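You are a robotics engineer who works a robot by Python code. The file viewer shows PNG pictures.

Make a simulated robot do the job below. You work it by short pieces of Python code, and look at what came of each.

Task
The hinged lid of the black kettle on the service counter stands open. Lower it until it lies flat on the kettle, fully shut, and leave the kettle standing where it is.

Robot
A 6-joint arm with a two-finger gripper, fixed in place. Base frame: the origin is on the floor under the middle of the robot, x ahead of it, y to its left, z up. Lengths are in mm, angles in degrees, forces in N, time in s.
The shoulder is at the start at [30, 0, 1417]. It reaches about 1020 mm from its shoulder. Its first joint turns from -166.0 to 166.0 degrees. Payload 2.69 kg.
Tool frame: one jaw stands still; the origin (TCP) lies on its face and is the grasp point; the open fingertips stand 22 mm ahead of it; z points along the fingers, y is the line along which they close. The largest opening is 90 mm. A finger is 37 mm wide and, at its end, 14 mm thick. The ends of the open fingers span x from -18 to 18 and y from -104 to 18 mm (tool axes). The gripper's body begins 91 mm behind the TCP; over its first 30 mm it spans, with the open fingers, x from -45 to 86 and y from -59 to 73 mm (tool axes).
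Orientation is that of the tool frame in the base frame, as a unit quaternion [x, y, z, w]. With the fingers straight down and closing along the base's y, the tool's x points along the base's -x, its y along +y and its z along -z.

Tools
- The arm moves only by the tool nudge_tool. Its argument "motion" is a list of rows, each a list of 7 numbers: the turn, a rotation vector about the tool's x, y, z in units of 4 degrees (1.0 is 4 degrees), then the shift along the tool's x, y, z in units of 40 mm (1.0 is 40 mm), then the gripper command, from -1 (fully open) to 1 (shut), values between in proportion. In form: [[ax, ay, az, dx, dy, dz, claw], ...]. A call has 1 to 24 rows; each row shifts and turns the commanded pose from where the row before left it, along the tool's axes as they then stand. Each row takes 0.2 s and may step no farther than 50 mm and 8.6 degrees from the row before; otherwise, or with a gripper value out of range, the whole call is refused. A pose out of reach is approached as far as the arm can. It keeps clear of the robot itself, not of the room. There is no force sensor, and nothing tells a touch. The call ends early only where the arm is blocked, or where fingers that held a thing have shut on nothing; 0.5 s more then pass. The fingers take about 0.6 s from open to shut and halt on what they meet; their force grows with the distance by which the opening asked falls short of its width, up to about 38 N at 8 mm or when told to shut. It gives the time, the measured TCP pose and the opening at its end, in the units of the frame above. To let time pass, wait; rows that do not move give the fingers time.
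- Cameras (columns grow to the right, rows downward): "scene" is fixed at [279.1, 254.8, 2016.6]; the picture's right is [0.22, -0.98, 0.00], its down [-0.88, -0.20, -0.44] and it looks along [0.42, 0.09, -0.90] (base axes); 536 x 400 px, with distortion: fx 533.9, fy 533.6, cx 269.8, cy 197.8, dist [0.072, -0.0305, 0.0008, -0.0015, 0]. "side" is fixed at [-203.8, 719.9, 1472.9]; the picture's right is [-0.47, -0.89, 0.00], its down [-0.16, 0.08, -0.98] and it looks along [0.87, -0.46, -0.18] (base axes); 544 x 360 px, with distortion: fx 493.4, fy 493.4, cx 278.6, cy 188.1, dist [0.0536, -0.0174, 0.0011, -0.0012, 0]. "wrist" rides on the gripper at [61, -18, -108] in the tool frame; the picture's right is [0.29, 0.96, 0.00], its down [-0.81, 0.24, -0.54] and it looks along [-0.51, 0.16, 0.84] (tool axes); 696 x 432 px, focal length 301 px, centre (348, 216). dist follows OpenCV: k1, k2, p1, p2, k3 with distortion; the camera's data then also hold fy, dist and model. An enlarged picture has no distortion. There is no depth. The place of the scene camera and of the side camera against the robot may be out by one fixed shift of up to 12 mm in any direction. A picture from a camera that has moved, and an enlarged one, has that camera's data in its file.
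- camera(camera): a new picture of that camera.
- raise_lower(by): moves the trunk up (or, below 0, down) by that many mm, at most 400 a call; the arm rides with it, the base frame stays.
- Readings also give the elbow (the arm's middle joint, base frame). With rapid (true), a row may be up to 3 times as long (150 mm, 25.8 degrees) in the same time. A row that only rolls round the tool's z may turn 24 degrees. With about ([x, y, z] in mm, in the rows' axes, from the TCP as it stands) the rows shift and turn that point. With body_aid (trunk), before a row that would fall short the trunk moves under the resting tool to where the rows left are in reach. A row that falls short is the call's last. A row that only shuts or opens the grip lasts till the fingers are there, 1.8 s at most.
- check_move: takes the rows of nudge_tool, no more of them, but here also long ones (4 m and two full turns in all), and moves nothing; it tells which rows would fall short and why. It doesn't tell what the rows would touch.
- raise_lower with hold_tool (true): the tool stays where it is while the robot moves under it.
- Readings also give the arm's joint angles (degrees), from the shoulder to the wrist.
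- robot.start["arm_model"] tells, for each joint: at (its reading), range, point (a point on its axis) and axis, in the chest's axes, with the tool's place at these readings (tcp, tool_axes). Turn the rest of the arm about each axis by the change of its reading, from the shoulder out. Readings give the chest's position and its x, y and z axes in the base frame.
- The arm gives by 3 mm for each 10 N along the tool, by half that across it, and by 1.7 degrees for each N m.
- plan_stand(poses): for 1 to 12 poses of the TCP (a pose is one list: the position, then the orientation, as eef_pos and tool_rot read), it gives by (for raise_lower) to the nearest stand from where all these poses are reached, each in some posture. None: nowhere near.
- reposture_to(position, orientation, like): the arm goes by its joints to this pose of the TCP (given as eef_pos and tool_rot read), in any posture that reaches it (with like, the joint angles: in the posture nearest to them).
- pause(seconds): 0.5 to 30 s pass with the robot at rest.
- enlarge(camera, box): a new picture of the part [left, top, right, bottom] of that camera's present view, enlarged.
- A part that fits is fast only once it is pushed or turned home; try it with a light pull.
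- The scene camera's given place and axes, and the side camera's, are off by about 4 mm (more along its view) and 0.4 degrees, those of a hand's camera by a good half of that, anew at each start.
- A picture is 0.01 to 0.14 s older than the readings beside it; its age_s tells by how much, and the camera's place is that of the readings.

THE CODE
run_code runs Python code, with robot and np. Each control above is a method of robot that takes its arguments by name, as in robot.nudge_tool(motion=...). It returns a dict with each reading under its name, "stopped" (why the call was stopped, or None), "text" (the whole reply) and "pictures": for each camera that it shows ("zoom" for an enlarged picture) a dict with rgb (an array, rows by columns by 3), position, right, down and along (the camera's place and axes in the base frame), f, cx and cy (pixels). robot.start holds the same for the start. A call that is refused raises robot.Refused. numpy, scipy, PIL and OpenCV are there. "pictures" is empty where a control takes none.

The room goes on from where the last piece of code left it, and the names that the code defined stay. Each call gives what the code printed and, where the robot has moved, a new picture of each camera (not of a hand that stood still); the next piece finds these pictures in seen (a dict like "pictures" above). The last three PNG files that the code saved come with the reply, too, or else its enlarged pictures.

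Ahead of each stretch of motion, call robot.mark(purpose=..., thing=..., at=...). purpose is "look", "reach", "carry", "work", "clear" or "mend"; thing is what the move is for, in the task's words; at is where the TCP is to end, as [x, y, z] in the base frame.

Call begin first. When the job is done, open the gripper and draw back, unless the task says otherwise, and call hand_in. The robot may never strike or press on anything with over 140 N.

Request:
begin()

```text
The code runs in /workdir/runs/start0.
time: 0.0
eef_pos: [202.6, 563.8, 1390.9]
tool_rot: [0.0, 1.0, -0.001, -0.001]
grip_width: 90.3
joint angles: [-73.0, 28.6, 0.0, 86.5, 0.0, 64.7, 73.0]
elbow: [97.1, 217.3, 1758.4]
trunk travel left (down, up): [-486.0, 54.0]
chest position: [1.4, 3.2, 1415.8]
chest axes: [[1.0, 0.0004, -0.0012], [-0.0004, 1.0, -0.0027], [0.0012, 0.0027, 1.0]]
at 0 s; pictures: scene, wrist, side
```

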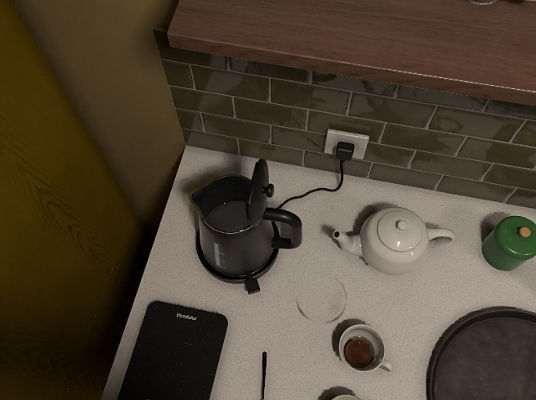

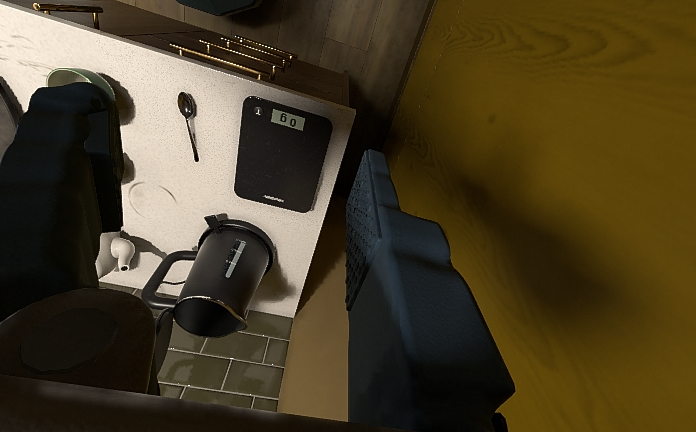

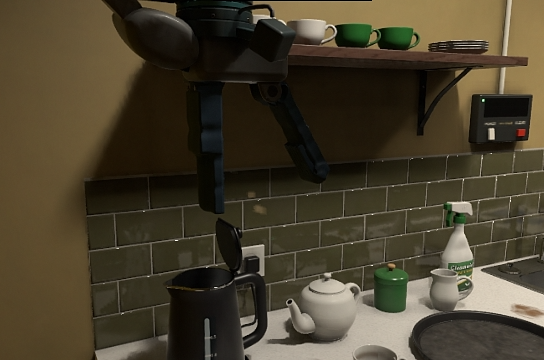

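```python
from PIL import Image
print(robot.start.keys())
print(robot.start["arm_model"])
Z={}
Z['scene']=robot.enlarge(camera="scene",box=[175,145,325,305])['pictures']['zoom']
Z['side']=robot.enlarge(camera="side",box=[145,200,305,360])['pictures']['zoom']
Z['wrist']=robot.enlarge(camera="wrist",box=[120,200,300,380])['pictures']['zoom']
for k,v in Z.items():
    print(k,{a:b for a,b in v.items() if a!='rgb'},v['rgb'].shape)
for k,v in robot.start['pictures'].items():
    print(k,{a:b for a,b in v.items() if a!='rgb'},v['rgb'].shape)
```

```text
dict_keys(['stopped', 'text', 'time', 'eef_pos', 'tool_rot', 'grip_width', 'joint angles', 'elbow', 'trunk travel left (down, up)', 'chest position', 'chest axes', 'pictures', 'arm_model'])
{'at': [-72.99, 28.65, 0.0, 86.53, 0.01, 64.73, 72.96], 'range': [[-164.0, 164.0], [-84.0, 118.0], [0.0, 0.0], [2.0, 147.0], [-164.0, 164.0], [-115.0, 115.0], [-172.0, 172.0]], 'point': [[28.5, -3.4, -172.4], [28.2, -3.9, 0.7], [45.2, 51.6, 107.7], [94.9, 214.4, 338.4], [131.5, 334.2, 323.6], [199.0, 554.8, 215.9], [199.1, 555.1, 145.9]], 'axis': [[0.0012, 0.0027, -1.0], [-0.9563, 0.2925, -0.0004], [0.0, 0.0, 0.0], [-0.9563, 0.2925, -0.0004], [0.2652, 0.8666, -0.4227], [-0.9562, 0.2926, -0.0002], [0.0016, 0.0044, -1.0]], 'slides': [False, False, False, False, False, False, False], 'tcp': [199.4, 555.8, -22.1], 'tool_axes': [[-1.0, -0.0005, -0.0016], [-0.0005, 1.0, 0.0044], [0.0016, 0.0044, -1.0]]}
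scene {'position': array([ 279.1,  254.8, 2016.6]), 'right': array([ 0.2167, -0.9762,  0.    ]), 'down': array([-0.879 , -0.1951, -0.4351]), 'along': array([ 0.4248,  0.0943, -0.9004]), 'f': 1322.5, 'cx': 316.6, 'cy': 130.7, 'age_s': 0.106} (396, 536, 3)
side {'position': array([-203.8,  719.9, 1472.9]), 'right': array([-0.4653, -0.8852,  0.    ]), 'down': array([-0.1556,  0.0818, -0.9844]), 'along': array([ 0.8714, -0.4581, -0.1758]), 'f': 1113.4, 'cx': 392.1, 'cy': -26.8, 'age_s': 0.094} (358, 544, 3)
wrist {'position': array([ 142.6,  546.9, 1498.3]), 'right': array([-2.892e-01,  9.573e-01, -9.000e-04]), 'down': array([0.8092, 0.2449, 0.5342]), 'along': array([ 0.5115,  0.1538, -0.8454]), 'f': 722.0, 'cx': 679.2, 'cy': 38.4, 'age_s': 0.106} (432, 696, 3)
scene {'position': array([ 279.1,  254.8, 2016.6]), 'right': array([ 0.2167, -0.9762,  0.    ]), 'down': array([-0.879 , -0.1951, -0.4351]), 'along': array([ 0.4248,  0.0943, -0.9004]), 'f': 533.9, 'cx': 269.8, 'cy': 197.8, 'fy': 533.6, 'dist': array([ 0.072 , -0.0305,  0.0008, -0.0015,  0.    ]), 'model': 'radial', 'age_s': 0.106} (400, 536, 3)
wrist {'position': array([ 142.6,  546.9, 1498.3]), 'right': array([-2.892e-01,  9.573e-01, -9.000e-04]), 'down': array([0.8092, 0.2449, 0.5342]), 'along': array([ 0.5115,  0.1538, -0.8454]), 'f': 300.8, 'cx': 348.0, 'cy': 216.0, 'age_s': 0.106} (432, 696, 3)
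side {'position': array([-203.8,  719.9, 1472.9]), 'right': array([-0.4653, -0.8852,  0.    ]), 'down': array([-0.1556,  0.0818, -0.9844]), 'along': array([ 0.8714, -0.4581, -0.1758]), 'f': 493.4, 'cx': 278.6, 'cy': 188.1, 'fy': 493.4, 'dist': array([ 0.0536, -0.0174,  0.0011, -0.0012,  0.    ]), 'model': 'radial', 'age_s': 0.094} (360, 544, 3)
at 0 s; pictures: 002_zoom.png, 003_zoom.png, 004_zoom.png
```

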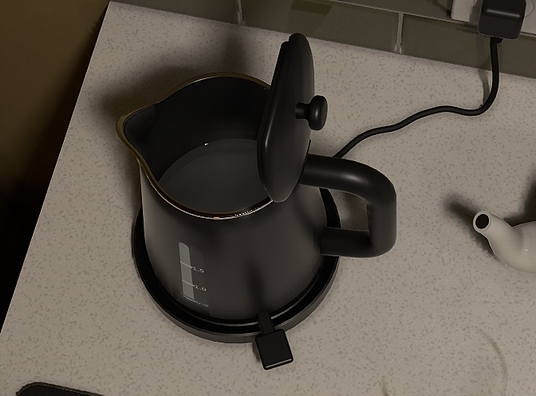

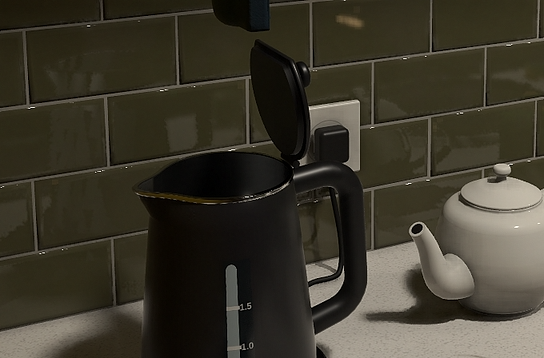

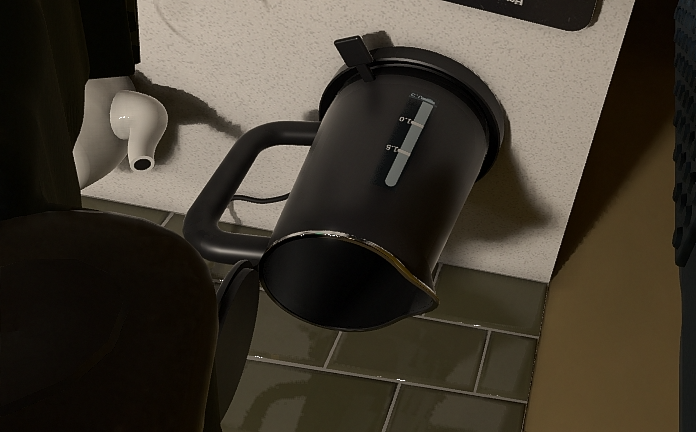

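```python
import cv2
Z2={}
Z2['scene']=robot.enlarge(camera="scene",box=[185,150,305,240])['pictures']['zoom']
Z2['side']=robot.enlarge(camera="side",box=[155,210,285,296])['pictures']['zoom']
Z2['wrist']=robot.enlarge(camera="wrist",box=[130,275,265,359])['pictures']['zoom']
def bright(p,name,s=2,g=0.55):
    a=(255*(p['rgb']/255.)**g).astype(np.uint8)
    a=cv2.resize(a,None,fx=s,fy=s,interpolation=cv2.INTER_CUBIC)
    Image.fromarray(a).save(name)
    return a
for k,v in Z2.items():
    print(k,{a:b for a,b in v.items() if a!='rgb'},v['rgb'].shape)
    bright(v,k+'_b.png')
```

```text
scene {'position': array([ 279.1,  254.8, 2016.6]), 'right': array([ 0.2167, -0.9762,  0.    ]), 'down': array([-0.879 , -0.1951, -0.4351]), 'along': array([ 0.4248,  0.0943, -0.9004]), 'f': 2345.6, 'cx': 376.4, 'cy': 210.1, 'age_s': 0.106} (396, 536, 3)
side {'position': array([-203.8,  719.9, 1472.9]), 'right': array([-0.4653, -0.8852,  0.    ]), 'down': array([-0.1556,  0.0818, -0.9844]), 'along': array([ 0.8714, -0.4581, -0.1758]), 'f': 2061.1, 'cx': 515.5, 'cy': -91.0, 'age_s': 0.094} (358, 544, 3)
wrist {'position': array([ 142.6,  546.9, 1498.3]), 'right': array([-2.892e-01,  9.573e-01, -9.000e-04]), 'down': array([0.8092, 0.2449, 0.5342]), 'along': array([ 0.5115,  0.1538, -0.8454]), 'f': 1547.0, 'cx': 1122.0, 'cy': -303.4, 'age_s': 0.106} (432, 696, 3)
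at 0 s; pictures: scene_b.png, side_b.png, wrist_b.png
```

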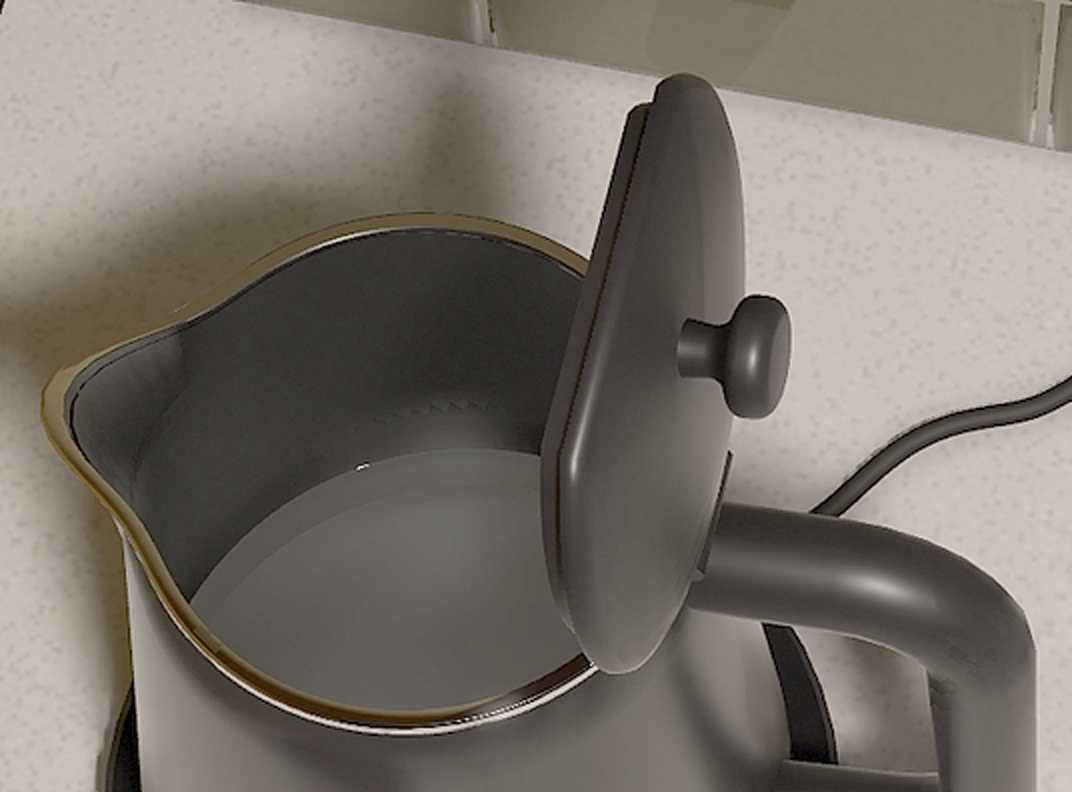

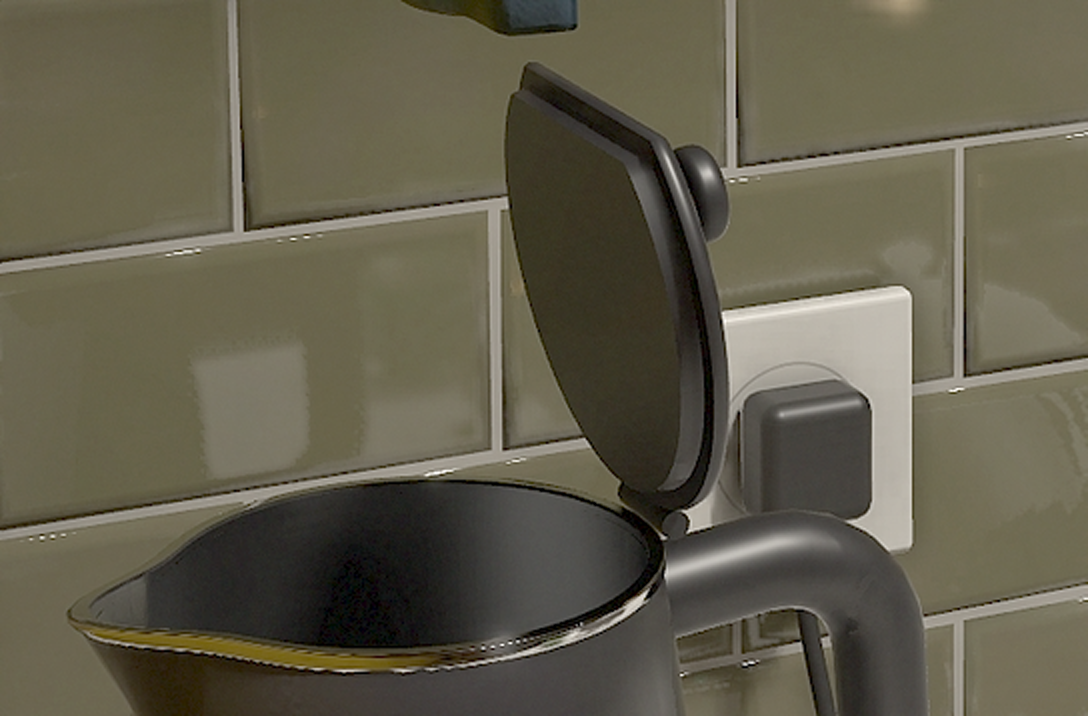

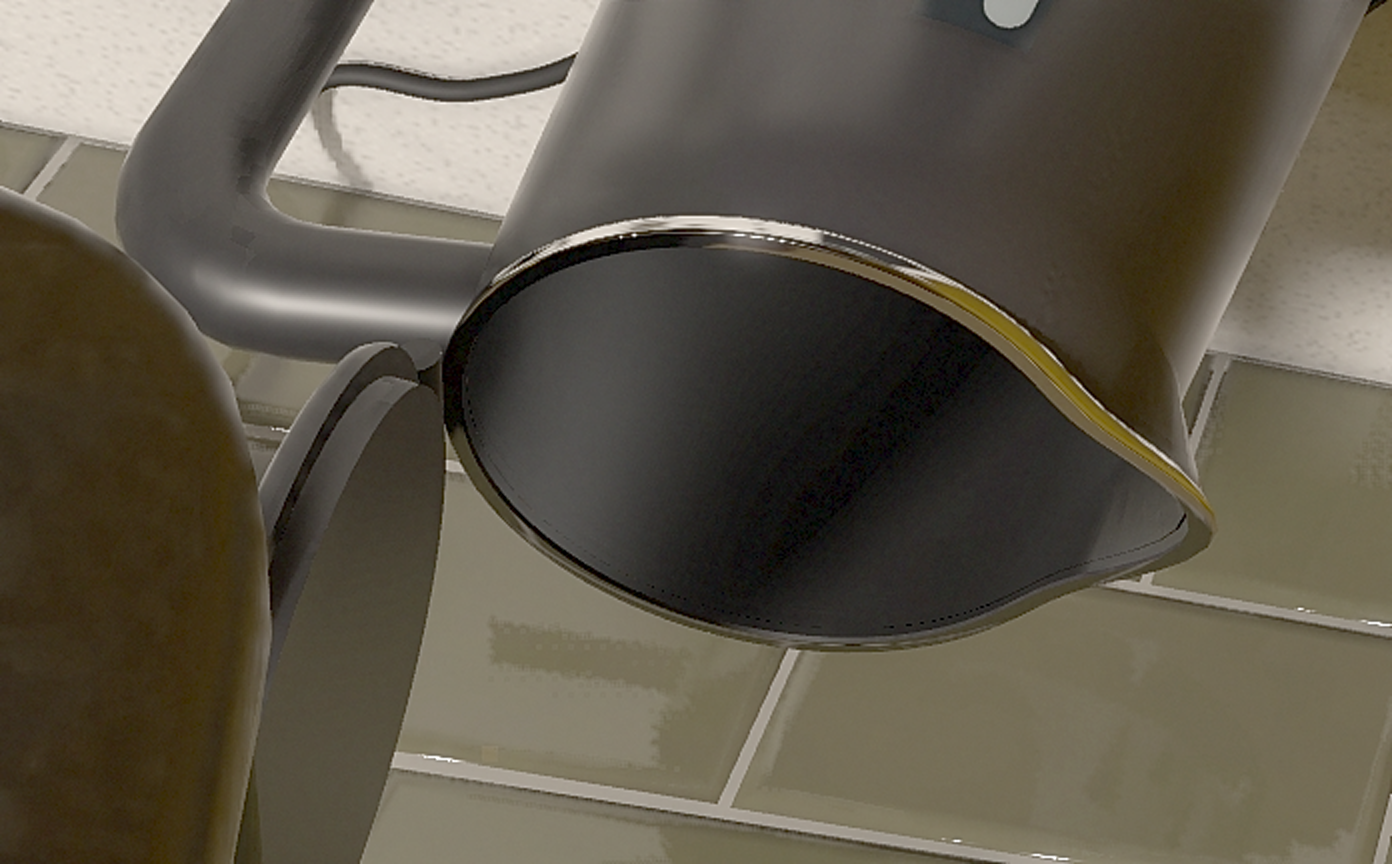

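```python
from scipy.optimize import least_squares
from scipy.spatial.transform import Rotation as Rot
def ray(p,u,v,s=1):
    u=(u+0.5)/s-0.5; v=(v+0.5)/s-0.5
    if 'dist' in p:
        K=np.array([[p['f'],0,p['cx']],[0,p['fy'],p['cy']],[0,0,1]])
        x,y=cv2.undistortPoints(np.array([[[u,v]]],float),K,np.array(p['dist']))[0,0]
    else:
        x=(u-p['cx'])/p['f'];y=(v-p['cy'])/p['f']
    d=p['along']+x*p['right']+y*p['down']
    return np.array(p['position'],float),d/np.linalg.norm(d)
def proj(p,X,s=1):
    X=np.atleast_2d(X)-p['position']
    z=X@p['along'];x=X@p['right']/z;y=X@p['down']/z
    if 'dist' in p:
        k1,k2,p1,p2,k3=p['dist'];r2=x*x+y*y
        f=1+k1*r2+k2*r2*r2
        x,y=x*f+2*p1*x*y+p2*(r2+2*x*x),y*f+p1*(r2+2*y*y)+2*p2*x*y
    return (np.stack([p['f']*x+p['cx'],p.get('fy',p['f'])*y+p['cy']],-1)+0.5)*s-0.5
def tri(rays):
    A=np.zeros((3,3));b=np.zeros(3)
    for o,d in rays:
        M=np.eye(3)-np.outer(d,d);A+=M;b+=M@o
    X=np.linalg.solve(A,b)
    return X.round(1),[round(float(np.linalg.norm(np.cross(X-o,d))),1) for o,d in rays]
def T(ZZ,s,**k): return tri([ray(ZZ[c],*uv,s) for c,uv in k.items()])
print('spout',T(Z2,2,scene=(43,405),side=(68,615),wrist=(1214,525)))
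print('spout',T(Z2,2,scene=(43,405),side=(68,615)))
print('knob',T(Z2,2,scene=(762,355),side=(700,192)))
print('near corner',T(Z2,2,scene=(570,460),side=(660,138)))
print('far corner',T(Z2,2,scene=(664,85),side=(532,63)))
print('hinge near',T(Z2,2,scene=(698,577),side=(676,524)))
print('hinge far',T(Z2,2,scene=(724,452),side=(628,492)))
print('teaspout',T(Z,1,scene=(482,221),side=(417,229),wrist=(143,164)))
print('gauge top',T(Z,1,scene=(183,243),side=(231,265),wrist=(391,186)))
print('switch',T(Z,1,scene=(274,350),wrist=(353,50)))
print('counter corner',T(Z,1,scene=(110,2),wrist=(548,282)))
rim={'scene':[(250,272),(330,230),(420,214),(500,225),(570,256),(590,667),(520,712),(410,735),(300,715),(220,665),(170,605)],
'side':[(230,512),(300,489),(400,478),(500,480),(600,501),(650,528),(664,560),(640,600),(560,640),(480,659),(380,666)],
'wrist':[(500,278),(580,236),(700,217),(820,232),(920,270),(444,370),(470,475),(550,560),(680,625),(850,650),(980,628)]}
def onz(o,d,z): return o+d*(z-o[2])/d[2]
def res(q):
    r=[]
    for c,pts in rim.items():
        for uv in pts:
            P=onz(*ray(Z2[c],*uv,2),q[2]); r.append(np.linalg.norm(P[:2]-q[:2])-q[3])
    return r
s=least_squares(res,[620,400,1170,55]);print(s.x,np.round(s.fun,1))
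```

```text
spout (array([ 669.2,  500.3, 1128.3]), [5.5, 8.1, 7.6])
spout (array([ 669.9,  498.4, 1133.5]), [5.4, 5.4])
knob (array([ 675.2,  343.5, 1211.1]), [3.4, 3.4])
near corner (array([ 633.7,  370.7, 1237.1]), [3.5, 3.5])
far corner (array([ 714.3,  371.1, 1237.5]), [3.0, 3.0])
hinge near (array([ 661.2,  355.1, 1133.9]), [5.2, 5.2])
hinge far (array([ 690.4,  355.9, 1133. ]), [4.8, 4.8])
teaspout (array([ 696.9,  215.9, 1026.4]), [4.9, 7.1, 7.8])
gauge top (array([ 609.7,  438.1, 1072.6]), [5.7, 6.7, 7.4])
switch (array([583.3, 360.2, 933.7]), [1.9, 1.9])
counter corner (array([902.8, 603.1, 894. ]), [0.6, 0.6])
[ 663.73200959  422.57537588 1134.16517905   58.90380991] [ -2.7   1.6   5.4   7.5   8.8   3.7   1.9  -1.8  -6.   -9.4 -11.1   7.7
  10.4   8.6   6.1   1.8  -0.8  -3.3  -4.4  -3.6  -2.4  -2.1   2.3   7.
  11.5  13.6  13.4  -4.7 -10.9 -13.9 -14.8 -12.4  -7.1]
at 0 s; pictures: none, as the robot has not moved
```

```python
Z3={}
Z3['side']=robot.enlarge(camera="side",box=[160,70,360,220])['pictures']['zoom']
Z3['scene']=robot.enlarge(camera="scene",box=[90,200,400,400])['pictures']['zoom']
Z3['wrist']=robot.enlarge(camera="wrist",box=[100,70,370,250])['pictures']['zoom']
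for k,v in Z3.items():
    print(k,{a:b for a,b in v.items() if a!='rgb'},v['rgb'].shape)
    bright(v,k+'_c.png')
```

```text
side {'position': array([-203.8,  719.9, 1472.9]), 'right': array([-0.4653, -0.8852,  0.    ]), 'down': array([-0.1556,  0.0818, -0.9844]), 'along': array([ 0.8714, -0.4581, -0.1758]), 'f': 1181.5, 'cx': 316.1, 'cy': 282.1, 'age_s': 0.094} (358, 544, 3)
scene {'position': array([ 279.1,  254.8, 2016.6]), 'right': array([ 0.2167, -0.9762,  0.    ]), 'down': array([-0.879 , -0.1951, -0.4351]), 'along': array([ 0.4248,  0.0943, -0.9004]), 'f': 929.3, 'cx': 309.9, 'cy': 43.8, 'age_s': 0.106} (396, 536, 3)
wrist {'position': array([ 142.6,  546.9, 1498.3]), 'right': array([-2.892e-01,  9.573e-01, -9.000e-04]), 'down': array([0.8092, 0.2449, 0.5342]), 'along': array([ 0.5115,  0.1538, -0.8454]), 'f': 722.0, 'cx': 619.2, 'cy': 350.4, 'age_s': 0.106} (432, 696, 3)
at 0 s; pictures: side_c.png, scene_c.png, wrist_c.png
```

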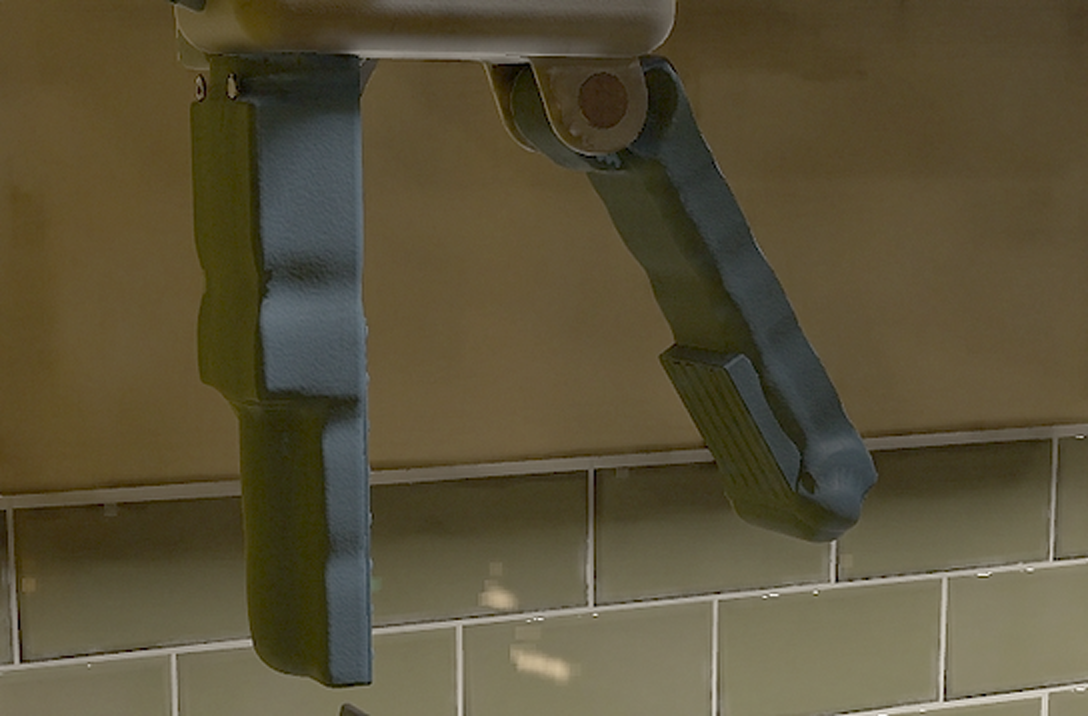

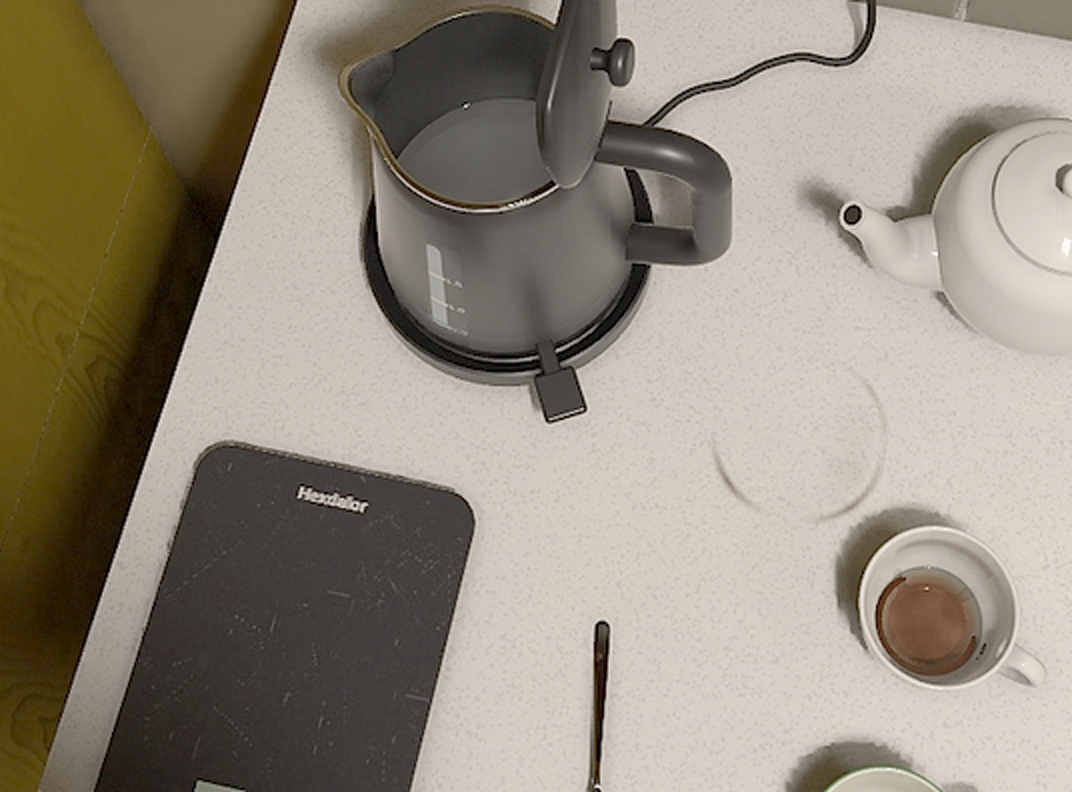

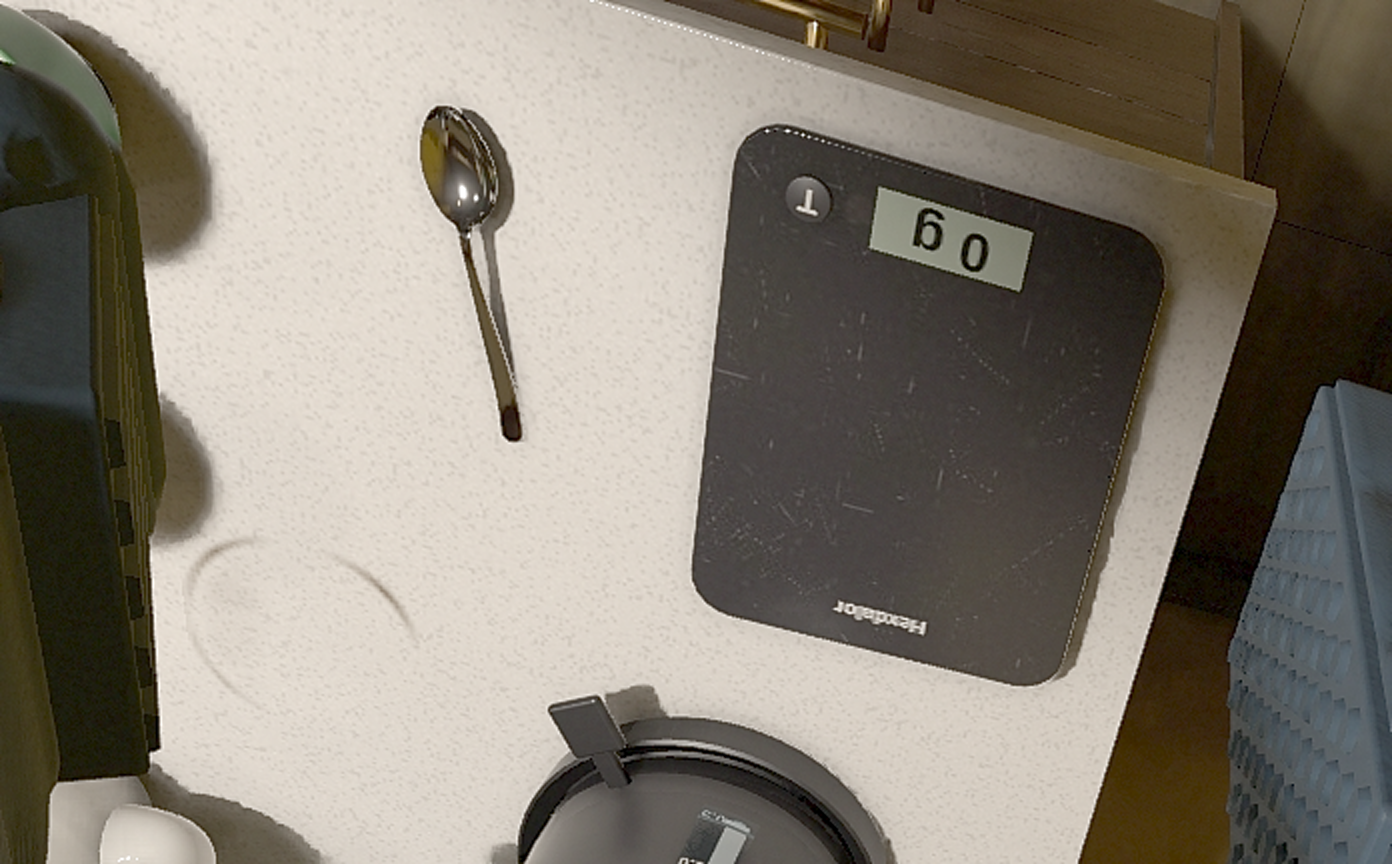

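```python
obs={
'lcd':[(Z3,'scene',2,198,781),(Z3,'wrist',2,1020,291)],
'logo':[(Z3,'scene',2,333,499),(Z3,'wrist',2,881,617)],
'spoon':[(Z3,'scene',2,602,622),(Z3,'wrist',2,513,441)],
'switch':[(Z3,'scene',2,561,394),(Z3,'wrist',2,587,727)],
'scratch':[(Z3,'scene',2,340,593),(Z3,'wrist',2,858,508)],
'corner':[(Z,'scene',1,110,2),(Z,'wrist',1,548,282)],
'teaspout':[(Z,'scene',1,482,221),(Z,'side',1,417,229),(Z,'wrist',1,143,164)],
'gtop':[(Z,'scene',1,183,242),(Z,'side',1,231,264),(Z,'wrist',1,391,187)],
'g15':[(Z,'scene',1,186,266),(Z,'side',1,232.5,307),(Z,'wrist',1,403,153)],
'spout':[(Z2,'scene',2,43,405),(Z2,'side',2,68,615),(Z2,'wrist',2,1214,530)],
'knob':[(Z2,'scene',2,762,355),(Z2,'side',2,700,192)],
'cn':[(Z2,'scene',2,570,460),(Z2,'side',2,660,138)],
'cf':[(Z2,'scene',2,664,85),(Z2,'side',2,532,63)],
'hn':[(Z2,'scene',2,698,577),(Z2,'side',2,676,524)],
'hf':[(Z2,'scene',2,724,452),(Z2,'side',2,628,492)],
'tip':[(Z3,'side',2,371,685),(Z3,'wrist',2,1322,387)],
}
sig={'spout':1.5,'knob':2,'cn':2,'cf':2,'hn':3,'hf':3,'corner':1.5}
names=list(obs)
X0=np.array([tri([ray(z[c],u,v,s) for z,c,s,u,v in obs[n]])[0] for n in names])
cams=['scene','side','wrist']
def corr(q,c):
    i=cams.index(c);t=q[3+6*i:6+6*i].copy();r=q[6+6*i:9+6*i]
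    if c!='wrist': t=t+q[:3]
    return t,Rot.from_rotvec(np.radians(r)).as_matrix()
def cray(q,p,c,u,v,s):
    o,d=ray(p,u,v,s);t,R=corr(q,c);return o+t,R@d
P0=np.array(robot.start['eef_pos']);R0=Rot.from_quat(robot.start['tool_rot']).as_matrix()
def res(q):
    r=list(q[:3]/6)
    for i,c in enumerate(cams):
        k=0.55 if c=='wrist' else 1
        r+=list(q[3+6*i:6+6*i]/(2.7*k))+list(q[6+6*i:9+6*i]/(0.27*k))
    X=q[25:].reshape(-1,3)
    for n,x in zip(names,X):
        for z,c,s,u,v in obs[n]:
            o,d=cray(q,z[c],c,u,v,s);r+=list(np.cross(x-o,d)/sig.get(n,0.7))
    xt=R0.T@(X[names.index('tip')]-P0)
    r+=[(xt[1]-0.5)/1.5,(xt[2]-22)/1.5]
    C=q[21:25]
    for c,pts in rim.items():
        for uv in pts:
            o,d=cray(q,Z2[c],c,*uv,2)
            P=onz(o,d,C[2]); r.append((np.linalg.norm(P[:2]-C[:2])-C[3])/(1 if c=='scene' else 2.5))
    return np.array(r)
q0=np.r_[np.zeros(21),664,422,1134,58,X0.ravel()]
s=least_squares(res,q0);Q=s.x
print('cost',s.cost,Q[:3].round(1));print(Q[3:21].reshape(3,6).round(2));print('rim',Q[21:25])
cov=np.linalg.inv(s.jac.T@s.jac);sd=np.sqrt(np.diag(cov))
for n,x,e in zip(names,Q[25:].reshape(-1,3),sd[25:].reshape(-1,3)):
    print(n,x.round(1),e.round(1),[round(float(np.linalg.norm(np.cross(x-cray(Q,z[c],c,u,v,s_)[0],cray(Q,z[c],c,u,v,s_)[1]))),1) for z,c,s_,u,v in obs[n]])
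print(R0.T@(Q[25:].reshape(-1,3)[-1]-P0))
def cp(p,c,q=None):
    q=Q if q is None else q
    t,R=corr(q,c);p=dict(p);p['position']=p['position']+t
    for k in('right','down','along'):p[k]=R@p[k]
    return p
S={c:cp(robot.start['pictures'][c],c) for c in cams}
# shelf
print('shelf front-left bottom ray', [onz(*ray(S['scene'],170,46),z).round(0) for z in (1450,1500,1550,1600)])
def onx(o,d,x): return o+d*(x-o[0])/d[0]
print('shelf front edge side', [onx(*ray(S['side'],400,64),x).round(0) for x in (620,660,700,740)])
```

```text
cost 15.525365808577185 [-0.8  0.3 -3.9]
[[ 0.6   1.83 -0.23  0.22 -0.03 -0.22]
 [-0.75 -1.78 -0.56 -0.03  0.53  0.09]
 [ 0.05 -1.81  0.98 -0.02 -0.08 -0.04]]
rim [ 676.74263799  419.75952477 1117.31671088   60.21835482]
lcd [329.6 509.7 928.3] [3.  1.7 6.9] [0.3, 0.3]
logo [495.4 480.8 924.6] [3.9 1.8 5.9] [0.4, 0.4]
spoon [462.8 312.1 910.9] [3.6 2.6 5.6] [0.2, 0.2]
switch [580.3 362.4 943.9] [4.3 2.3 5.2] [0.2, 0.2]
scratch [444.3 462.1 924.3] [3.6 1.9 6. ] [0.0, 0.0]
corner [897.9 601.9 901.9] [7.5 2.6 6.8] [1.5, 1.5]
teaspout [ 698.1  215.2 1018.8] [4.8 3.  4.3] [0.1, 0.1, 0.1]
gtop [ 613.   438.1 1064.9] [4.  1.9 3.6] [0.3, 1.0, 1.2]
g15 [ 607.   437.7 1029.8] [4.1 1.9 3.9] [0.7, 0.9, 0.5]
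spout [ 673.1  500.7 1120.4] [4.6 1.9 3.5] [0.6, 0.7, 0.3]
knob [ 677.9  344.8 1198.5] [4.8 2.6 3.6] [0.6, 0.6]
cn [ 636.   372.2 1225.2] [4.5 2.5 3.4] [0.5, 0.5]
cf [ 717.8  372.4 1224.7] [5.1 2.5 3.5] [1.0, 1.0]
hn [ 663.5  356.5 1121.1] [5.6 3.1 5. ] [0.9, 0.9]
hf [ 693.1  357.2 1119.8] [5.9 3.1 5. ] [0.5, 0.5]
tip [ 186.4  566.1 1368.2] [1.7 1.1 1.3] [0.3, 0.2]
[16.20182412  2.32638995 22.75128462]
shelf front-left bottom ray [array([ 739.,  497., 1450.]), array([ 698.,  475., 1500.]), array([ 657.,  454., 1550.]), array([ 616.,  433., 1600.])]
shelf front edge side [array([6.200e+02, 1.000e+00, 1.534e+03]), array([ 660.,  -34., 1537.]), array([ 700.,  -69., 1541.]), array([ 740., -104., 1544.])]
at 0 s; pictures: none, as the robot has not moved
```

```python
# shelf front bottom edge: line along y
def xz(p,u,v):
    o,d=ray(p,u,v);return o[[0,2]],d[[0,2]]
def isect(a,b):
    t=np.linalg.solve(np.c_[a[1],-b[1]],b[0]-a[0]);return a[0]+t[0]*a[1]
print('shelf bottom front',isect(xz(S['scene'],400,83),xz(S['side'],420,64)))
am=robot.start['arm_model'];CH=np.array(robot.start['chest position']);CA=np.array(robot.start['chest axes']).T
def fk(j,dz=0):
    R=np.eye(3);t=np.zeros(3);pts=[]
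    for a,a0,p,ax in zip(j,am['at'],am['point'],am['axis']):
        p=np.array(p);pts.append(R@p+t)
        Ri=Rot.from_rotvec(np.radians(a-a0)*np.array(ax)).as_matrix()
        t=t+R@(p-Ri@p);R=R@Ri
    c=CH+[0,0,dz]
    return c+CA@(R@np.array(am['tcp'])+t),CA@R@np.array(am['tool_axes']).T,[c+CA@p for p in pts]
J0=np.array(robot.start['joint angles'])
print(fk(J0)[:2])
def ik(P,R,j0,dz=0):
    def f(x):
        j=np.insert(x,2,0);p,r,_=fk(j,dz);return np.r_[p-P,300*Rot.from_matrix(r@R.T).as_rotvec()]
    s=least_squares(f,np.delete(j0,2));return np.insert(s.x,2,0)
Rdown=np.diag([-1.,1,-1])
def Rt(tilt,yaw=0,side=0): return Rot.from_euler('z',yaw,degrees=True).as_matrix()@Rot.from_euler('x',side,degrees=True).as_matrix()@Rot.from_euler('y',-tilt,degrees=True).as_matrix()@Rdown
for tilt,yaw,side,dz in [(35,0,0,0),(25,0,0,0),(60,0,0,0),(35,0,0,-170),(25,0,0,-170),(30,0,30,0),(25,0,30,-170)]:
    R1=Rt(tilt,yaw,side);j=J0.copy();rv=Rot.from_matrix(R1@R0.T).as_rotvec();m=999
    for t in np.linspace(0,1,15):
        j=ik(P0+t*(np.array([675,300,1220])-P0),Rot.from_rotvec(t*rv).as_matrix()@R0,j,dz*t);m=min(m,abs(j[5]))
    j2=ik(np.array([675,415,1180]),R1,j,dz)
    print(tilt,yaw,side,dz,j.round(0),j2.round(0),round(m),[p.round(0) for p in fk(j,dz)[2][3:6]])
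Z4={}
Z4['side']=robot.enlarge(camera="side",box=[170,160,260,220])['pictures']['zoom']
Z4['wrist']=robot.enlarge(camera="wrist",box=[310,130,470,230])['pictures']['zoom']
Z4['s2']=robot.enlarge(camera="side",box=[90,0,330,160])['pictures']['zoom']
for c in ('side','wrist'):
    a=bright(Z4[c],'t.png');p=cp(Z4[c],c)
    for x in(-16,16):
        for y in (0,10):
            u=proj(p,[P0+R0@np.array([x,y,z]) for z in (22,0)],2).round().astype(int)
            cv2.line(a,tuple(u[0]),tuple(u[1]),(255,0,0) if x>0 else (0,255,0),1)
    Image.fromarray(a).save(c+'_f.png')
bright(Z4['s2'],'s2.png');
```

```text
shelf bottom front [ 668.58760949 1539.77487164]
(array([ 200.58713953,  559.35921392, 1392.65781237]), array([[-1.00000149e+00, -4.47100803e-04,  1.10942355e-03],
       [-4.53509811e-04,  1.00000733e+00,  3.49090088e-03],
       [-1.10987517e-03,  3.49072077e-03, -1.00000862e+00]]))
35 0 0 0 [-31.  45.   0.  94. -61.  19.  86.] [-39.  57.   0.  77. -52.  27.  83.] 19 [array([ 302.,  161., 1673.]), array([ 395.,  216., 1608.]), array([ 538.,  300., 1415.])]
25 0 0 0 [-29.  47.   0.  87. -27.  27.  51.] [-37.  58.   0.  70. -27.  35.  57.] 27 [array([ 313.,  156., 1665.]), array([ 413.,  211., 1611.]), array([ 574.,  300., 1436.])]
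60 0 0 0 [ -34.   48.    0.  105. -130.   40.  157.] [ -43.   59.    0.   88. -113.   40.  145.] 30 [array([ 302.,  186., 1656.]), array([ 375.,  236., 1567.]), array([ 469.,  300., 1339.])]
35 0 0 -170 [-31.  32.   0.  88. -33.  33.  54.] [-39.  43.   0.  74. -35.  39.  62.] 33 [array([ 243.,  126., 1570.]), array([ 349.,  188., 1544.]), array([ 538.,  300., 1415.])]
25 0 0 -170 [-29.  35.   0.  80. -17.  44.  39.] [-37.  47.   0.  65. -20.  50.  48.] 44 [array([ 262.,  128., 1556.]), array([ 372.,  188., 1542.]), array([ 574.,  300., 1436.])]
30 0 30 0 [-21.  44.   0. 100. 106.  14. -73.] [-31.  53.   0.  88. 111.   7. -70.] 8 [array([ 321.,  109., 1679.]), array([ 417.,  145., 1605.]), array([ 556.,  197., 1398.])]
25 0 30 -170 [-19.  31.   0.  92.  38.  28.  -3.] [-29.  40.   0.  83.  28.  23.  13.] 27 [array([ 257.,   80., 1575.]), array([ 372.,  121., 1544.]), array([ 574.,  192., 1407.])]
at 0 s; pictures: t.png, wrist_f.png, s2.png
```

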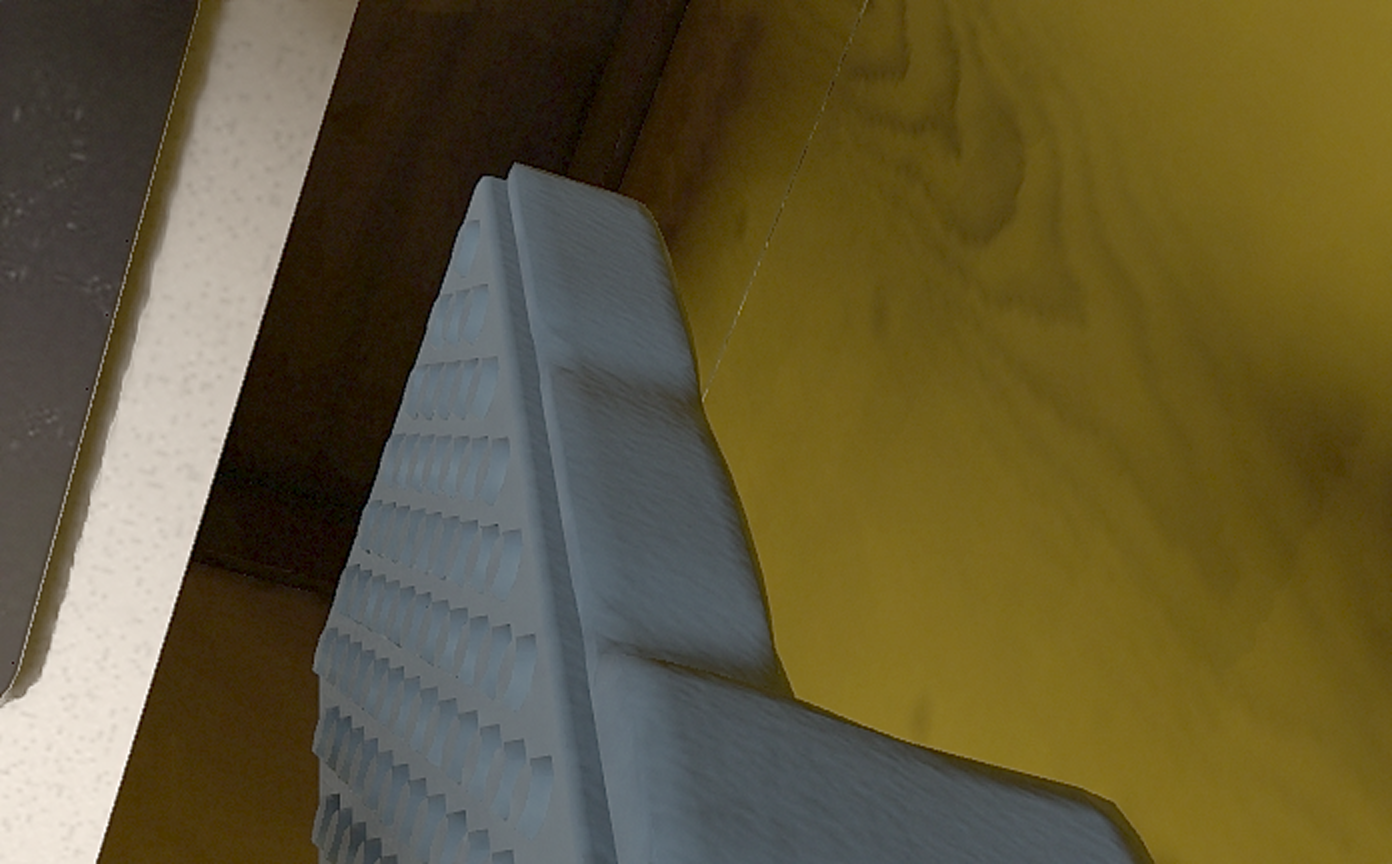

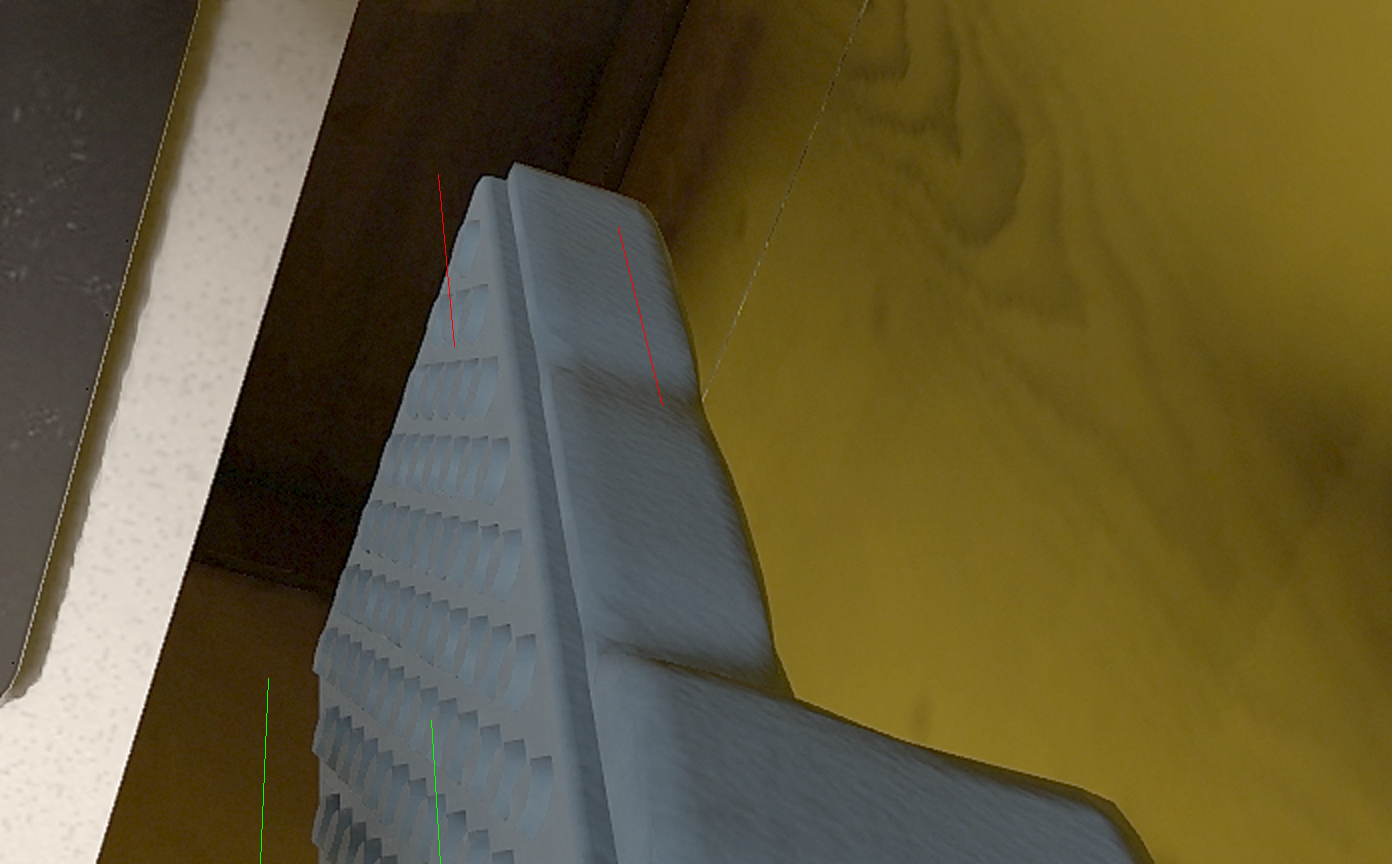

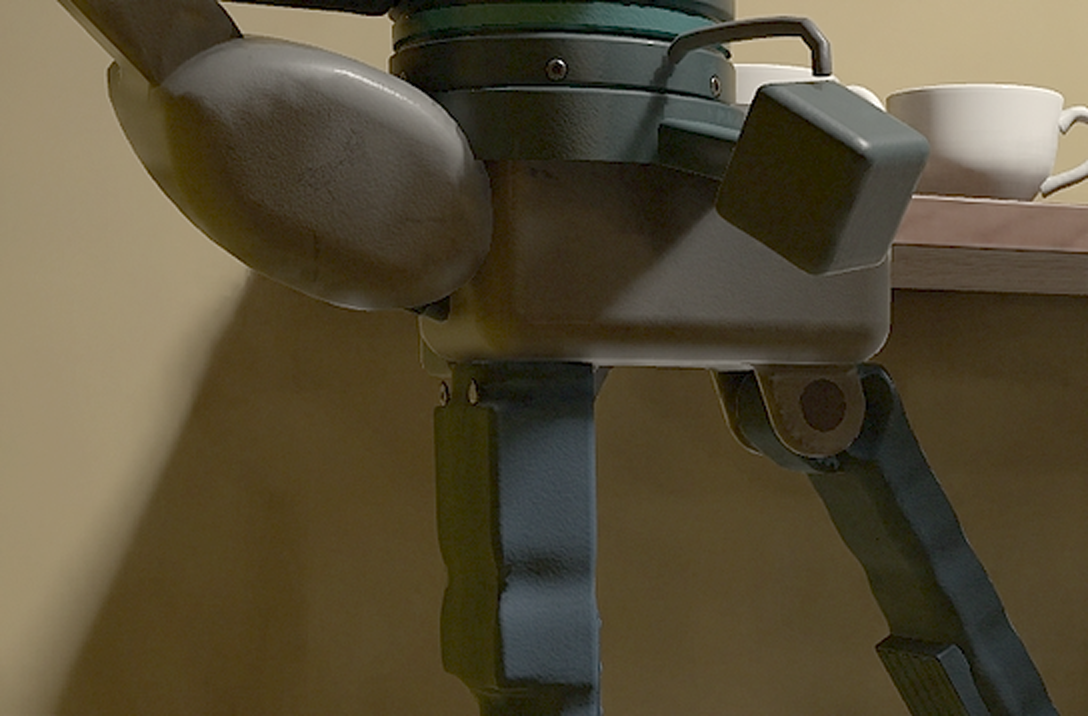

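```python
def rows_for(poses,P,R,claw=-1):
    rows=[]
    for p,r in poses:
        rows.append([*(np.degrees(Rot.from_matrix(R.T@r).as_rotvec())/4),*(R.T@(p-P)/40),claw]);P,R=p,r
    return [[float(x) for x in r] for r in rows]
R1=Rt(26);P1=np.array([683.,304,1221]);Cc=np.array([480.,318,1290])
tt=np.linspace(0,1,400)[:,None];B=(1-tt)**2*P0+2*tt*(1-tt)*Cc+tt**2*P1
L=np.r_[0,np.cumsum(np.linalg.norm(np.diff(B,axis=0),axis=1))]
w=np.array([.3,.65,.9]+[1]*9+[.85,.65,.45,.25,.1]);f=np.cumsum(w)/w.sum()
rv=Rot.from_matrix(R1@R0.T).as_rotvec()
poses=[(np.array([np.interp(a*L[-1],L,B[:,i]) for i in range(3)]),Rot.from_rotvec(a*rv).as_matrix()@R0) for a in f]
rows=rows_for(poses,P0,R0)
print(np.round([np.linalg.norm(r[3:6])*40 for r in rows]))
ck=robot.check_move(motion=rows);print(ck['text'])
j=J0.copy()
for p,r in poses:
    j=ik(p,r,j);print(p.round(0),j.round(0),fk(j)[2][5].round(0))
```

```text
[13. 29. 40. 44. 44. 44. 44. 44. 44. 44. 44. 44. 38. 29. 20. 11.  4.]
every row is in reach
[ 212.  555. 1387.] [-72.  29.   0.  87.  -1.  64.  72.] [ 210.  556. 1625.]
[ 233.  537. 1380.] [-70.  28.   0.  90.  -2.  62.  71.] [ 226.  538. 1618.]
[ 263.  513. 1369.] [-67.  26.   0.  94.  -4.  58.  69.] [ 248.  513. 1607.]
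[ 296.  486. 1357.] [-63.  25.   0.  98.  -6.  55.  67.] [ 273.  487. 1594.]
[ 330.  461. 1345.] [-60.  25.   0. 101.  -8.  51.  65.] [ 298.  461. 1581.]
[ 364.  436. 1333.] [-56.  25.   0. 103. -11.  47.  63.] [ 325.  436. 1567.]
[ 399.  413. 1320.] [-52.  26.   0. 104. -13.  44.  61.] [ 352.  413. 1553.]
[ 435.  391. 1307.] [-48.  27.   0. 105. -16.  40.  60.] [ 380.  391. 1539.]
[ 472.  370. 1294.] [-44.  29.   0. 104. -18.  37.  58.] [ 409.  370. 1523.]
[ 510.  352. 1281.] [-41.  31.   0. 103. -21.  34.  57.] [ 439.  352. 1508.]
[ 549.  335. 1267.] [-37.  34.   0. 101. -23.  31.  56.] [ 470.  336. 1492.]
[ 589.  322. 1253.] [-34.  38.   0.  97. -25.  29.  55.] [ 502.  322. 1475.]
[ 623.  313. 1242.] [-32.  41.   0.  94. -27.  28.  54.] [ 530.  313. 1460.]
[ 650.  308. 1232.] [-31.  44.   0.  90. -27.  27.  53.] [ 551.  308. 1449.]
[ 668.  305. 1226.] [-30.  46.   0.  87. -28.  27.  52.] [ 567.  305. 1441.]
[ 679.  304. 1222.] [-29.  47.   0.  86. -28.  27.  52.] [ 575.  304. 1437.]
[ 683.  304. 1221.] [-29.  48.   0.  85. -28.  27.  52.] [ 579.  304. 1435.]
at 0 s; pictures: scene, wrist, side
```

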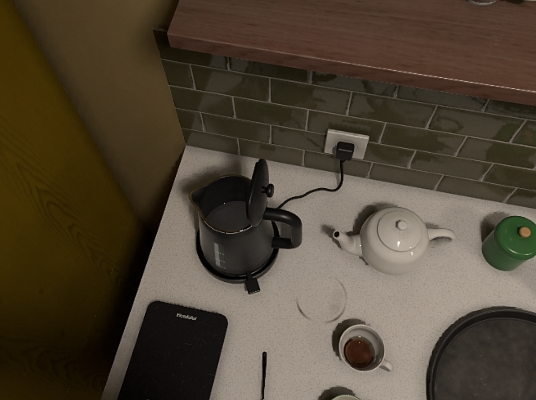

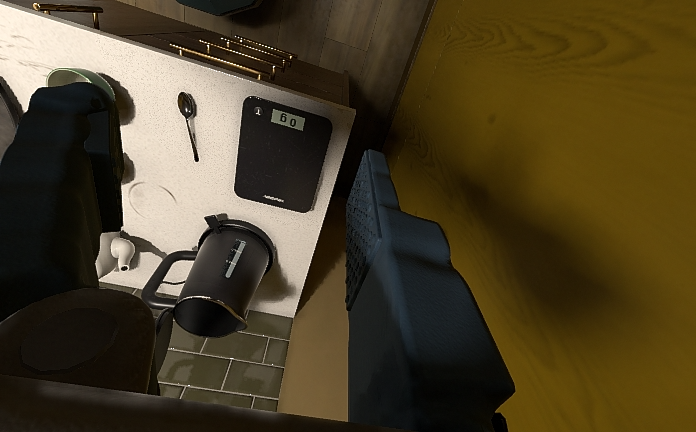

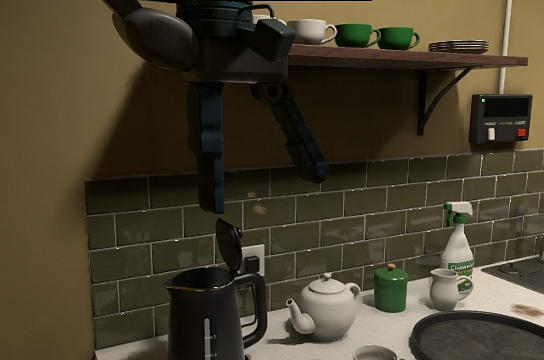

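```python
robot.mark(purpose="reach",thing="hinged lid of the black kettle",at=[float(x) for x in P1])
r1=robot.nudge_tool(motion=rows);print(r1['text'])
Z5={}
Z5['side']=robot.enlarge(camera="side",box=[155,200,305,300])['pictures']['zoom']
Z5['wrist']=robot.enlarge(camera="wrist",box=[300,40,600,240])['pictures']['zoom']
for k,v in Z5.items(): bright(v,k+'_5.png')
```

```text
time: 4.5
eef_pos: [683.0, 302.8, 1223.1]
tool_rot: [0.0, 0.974, 0.002, 0.226]
grip_width: 90.3
joint angles: [-28.9, 46.5, 0.0, 86.9, -28.4, 26.0, 52.5]
elbow: [311.2, 155.2, 1668.4]
joints allow a turn about the tool's z of: [120.0, -220.0]
trunk travel left (down, up): [-486.0, 54.0]
chest position: [4.2, 2.7, 1416.0]
chest axes: [[1.0, 0.0, -0.0033], [0.0, 1.0, -0.0016], [0.0033, 0.0016, 1.0]]
at 5 s; pictures: scene, wrist, side, side_5.png, wrist_5.png
```

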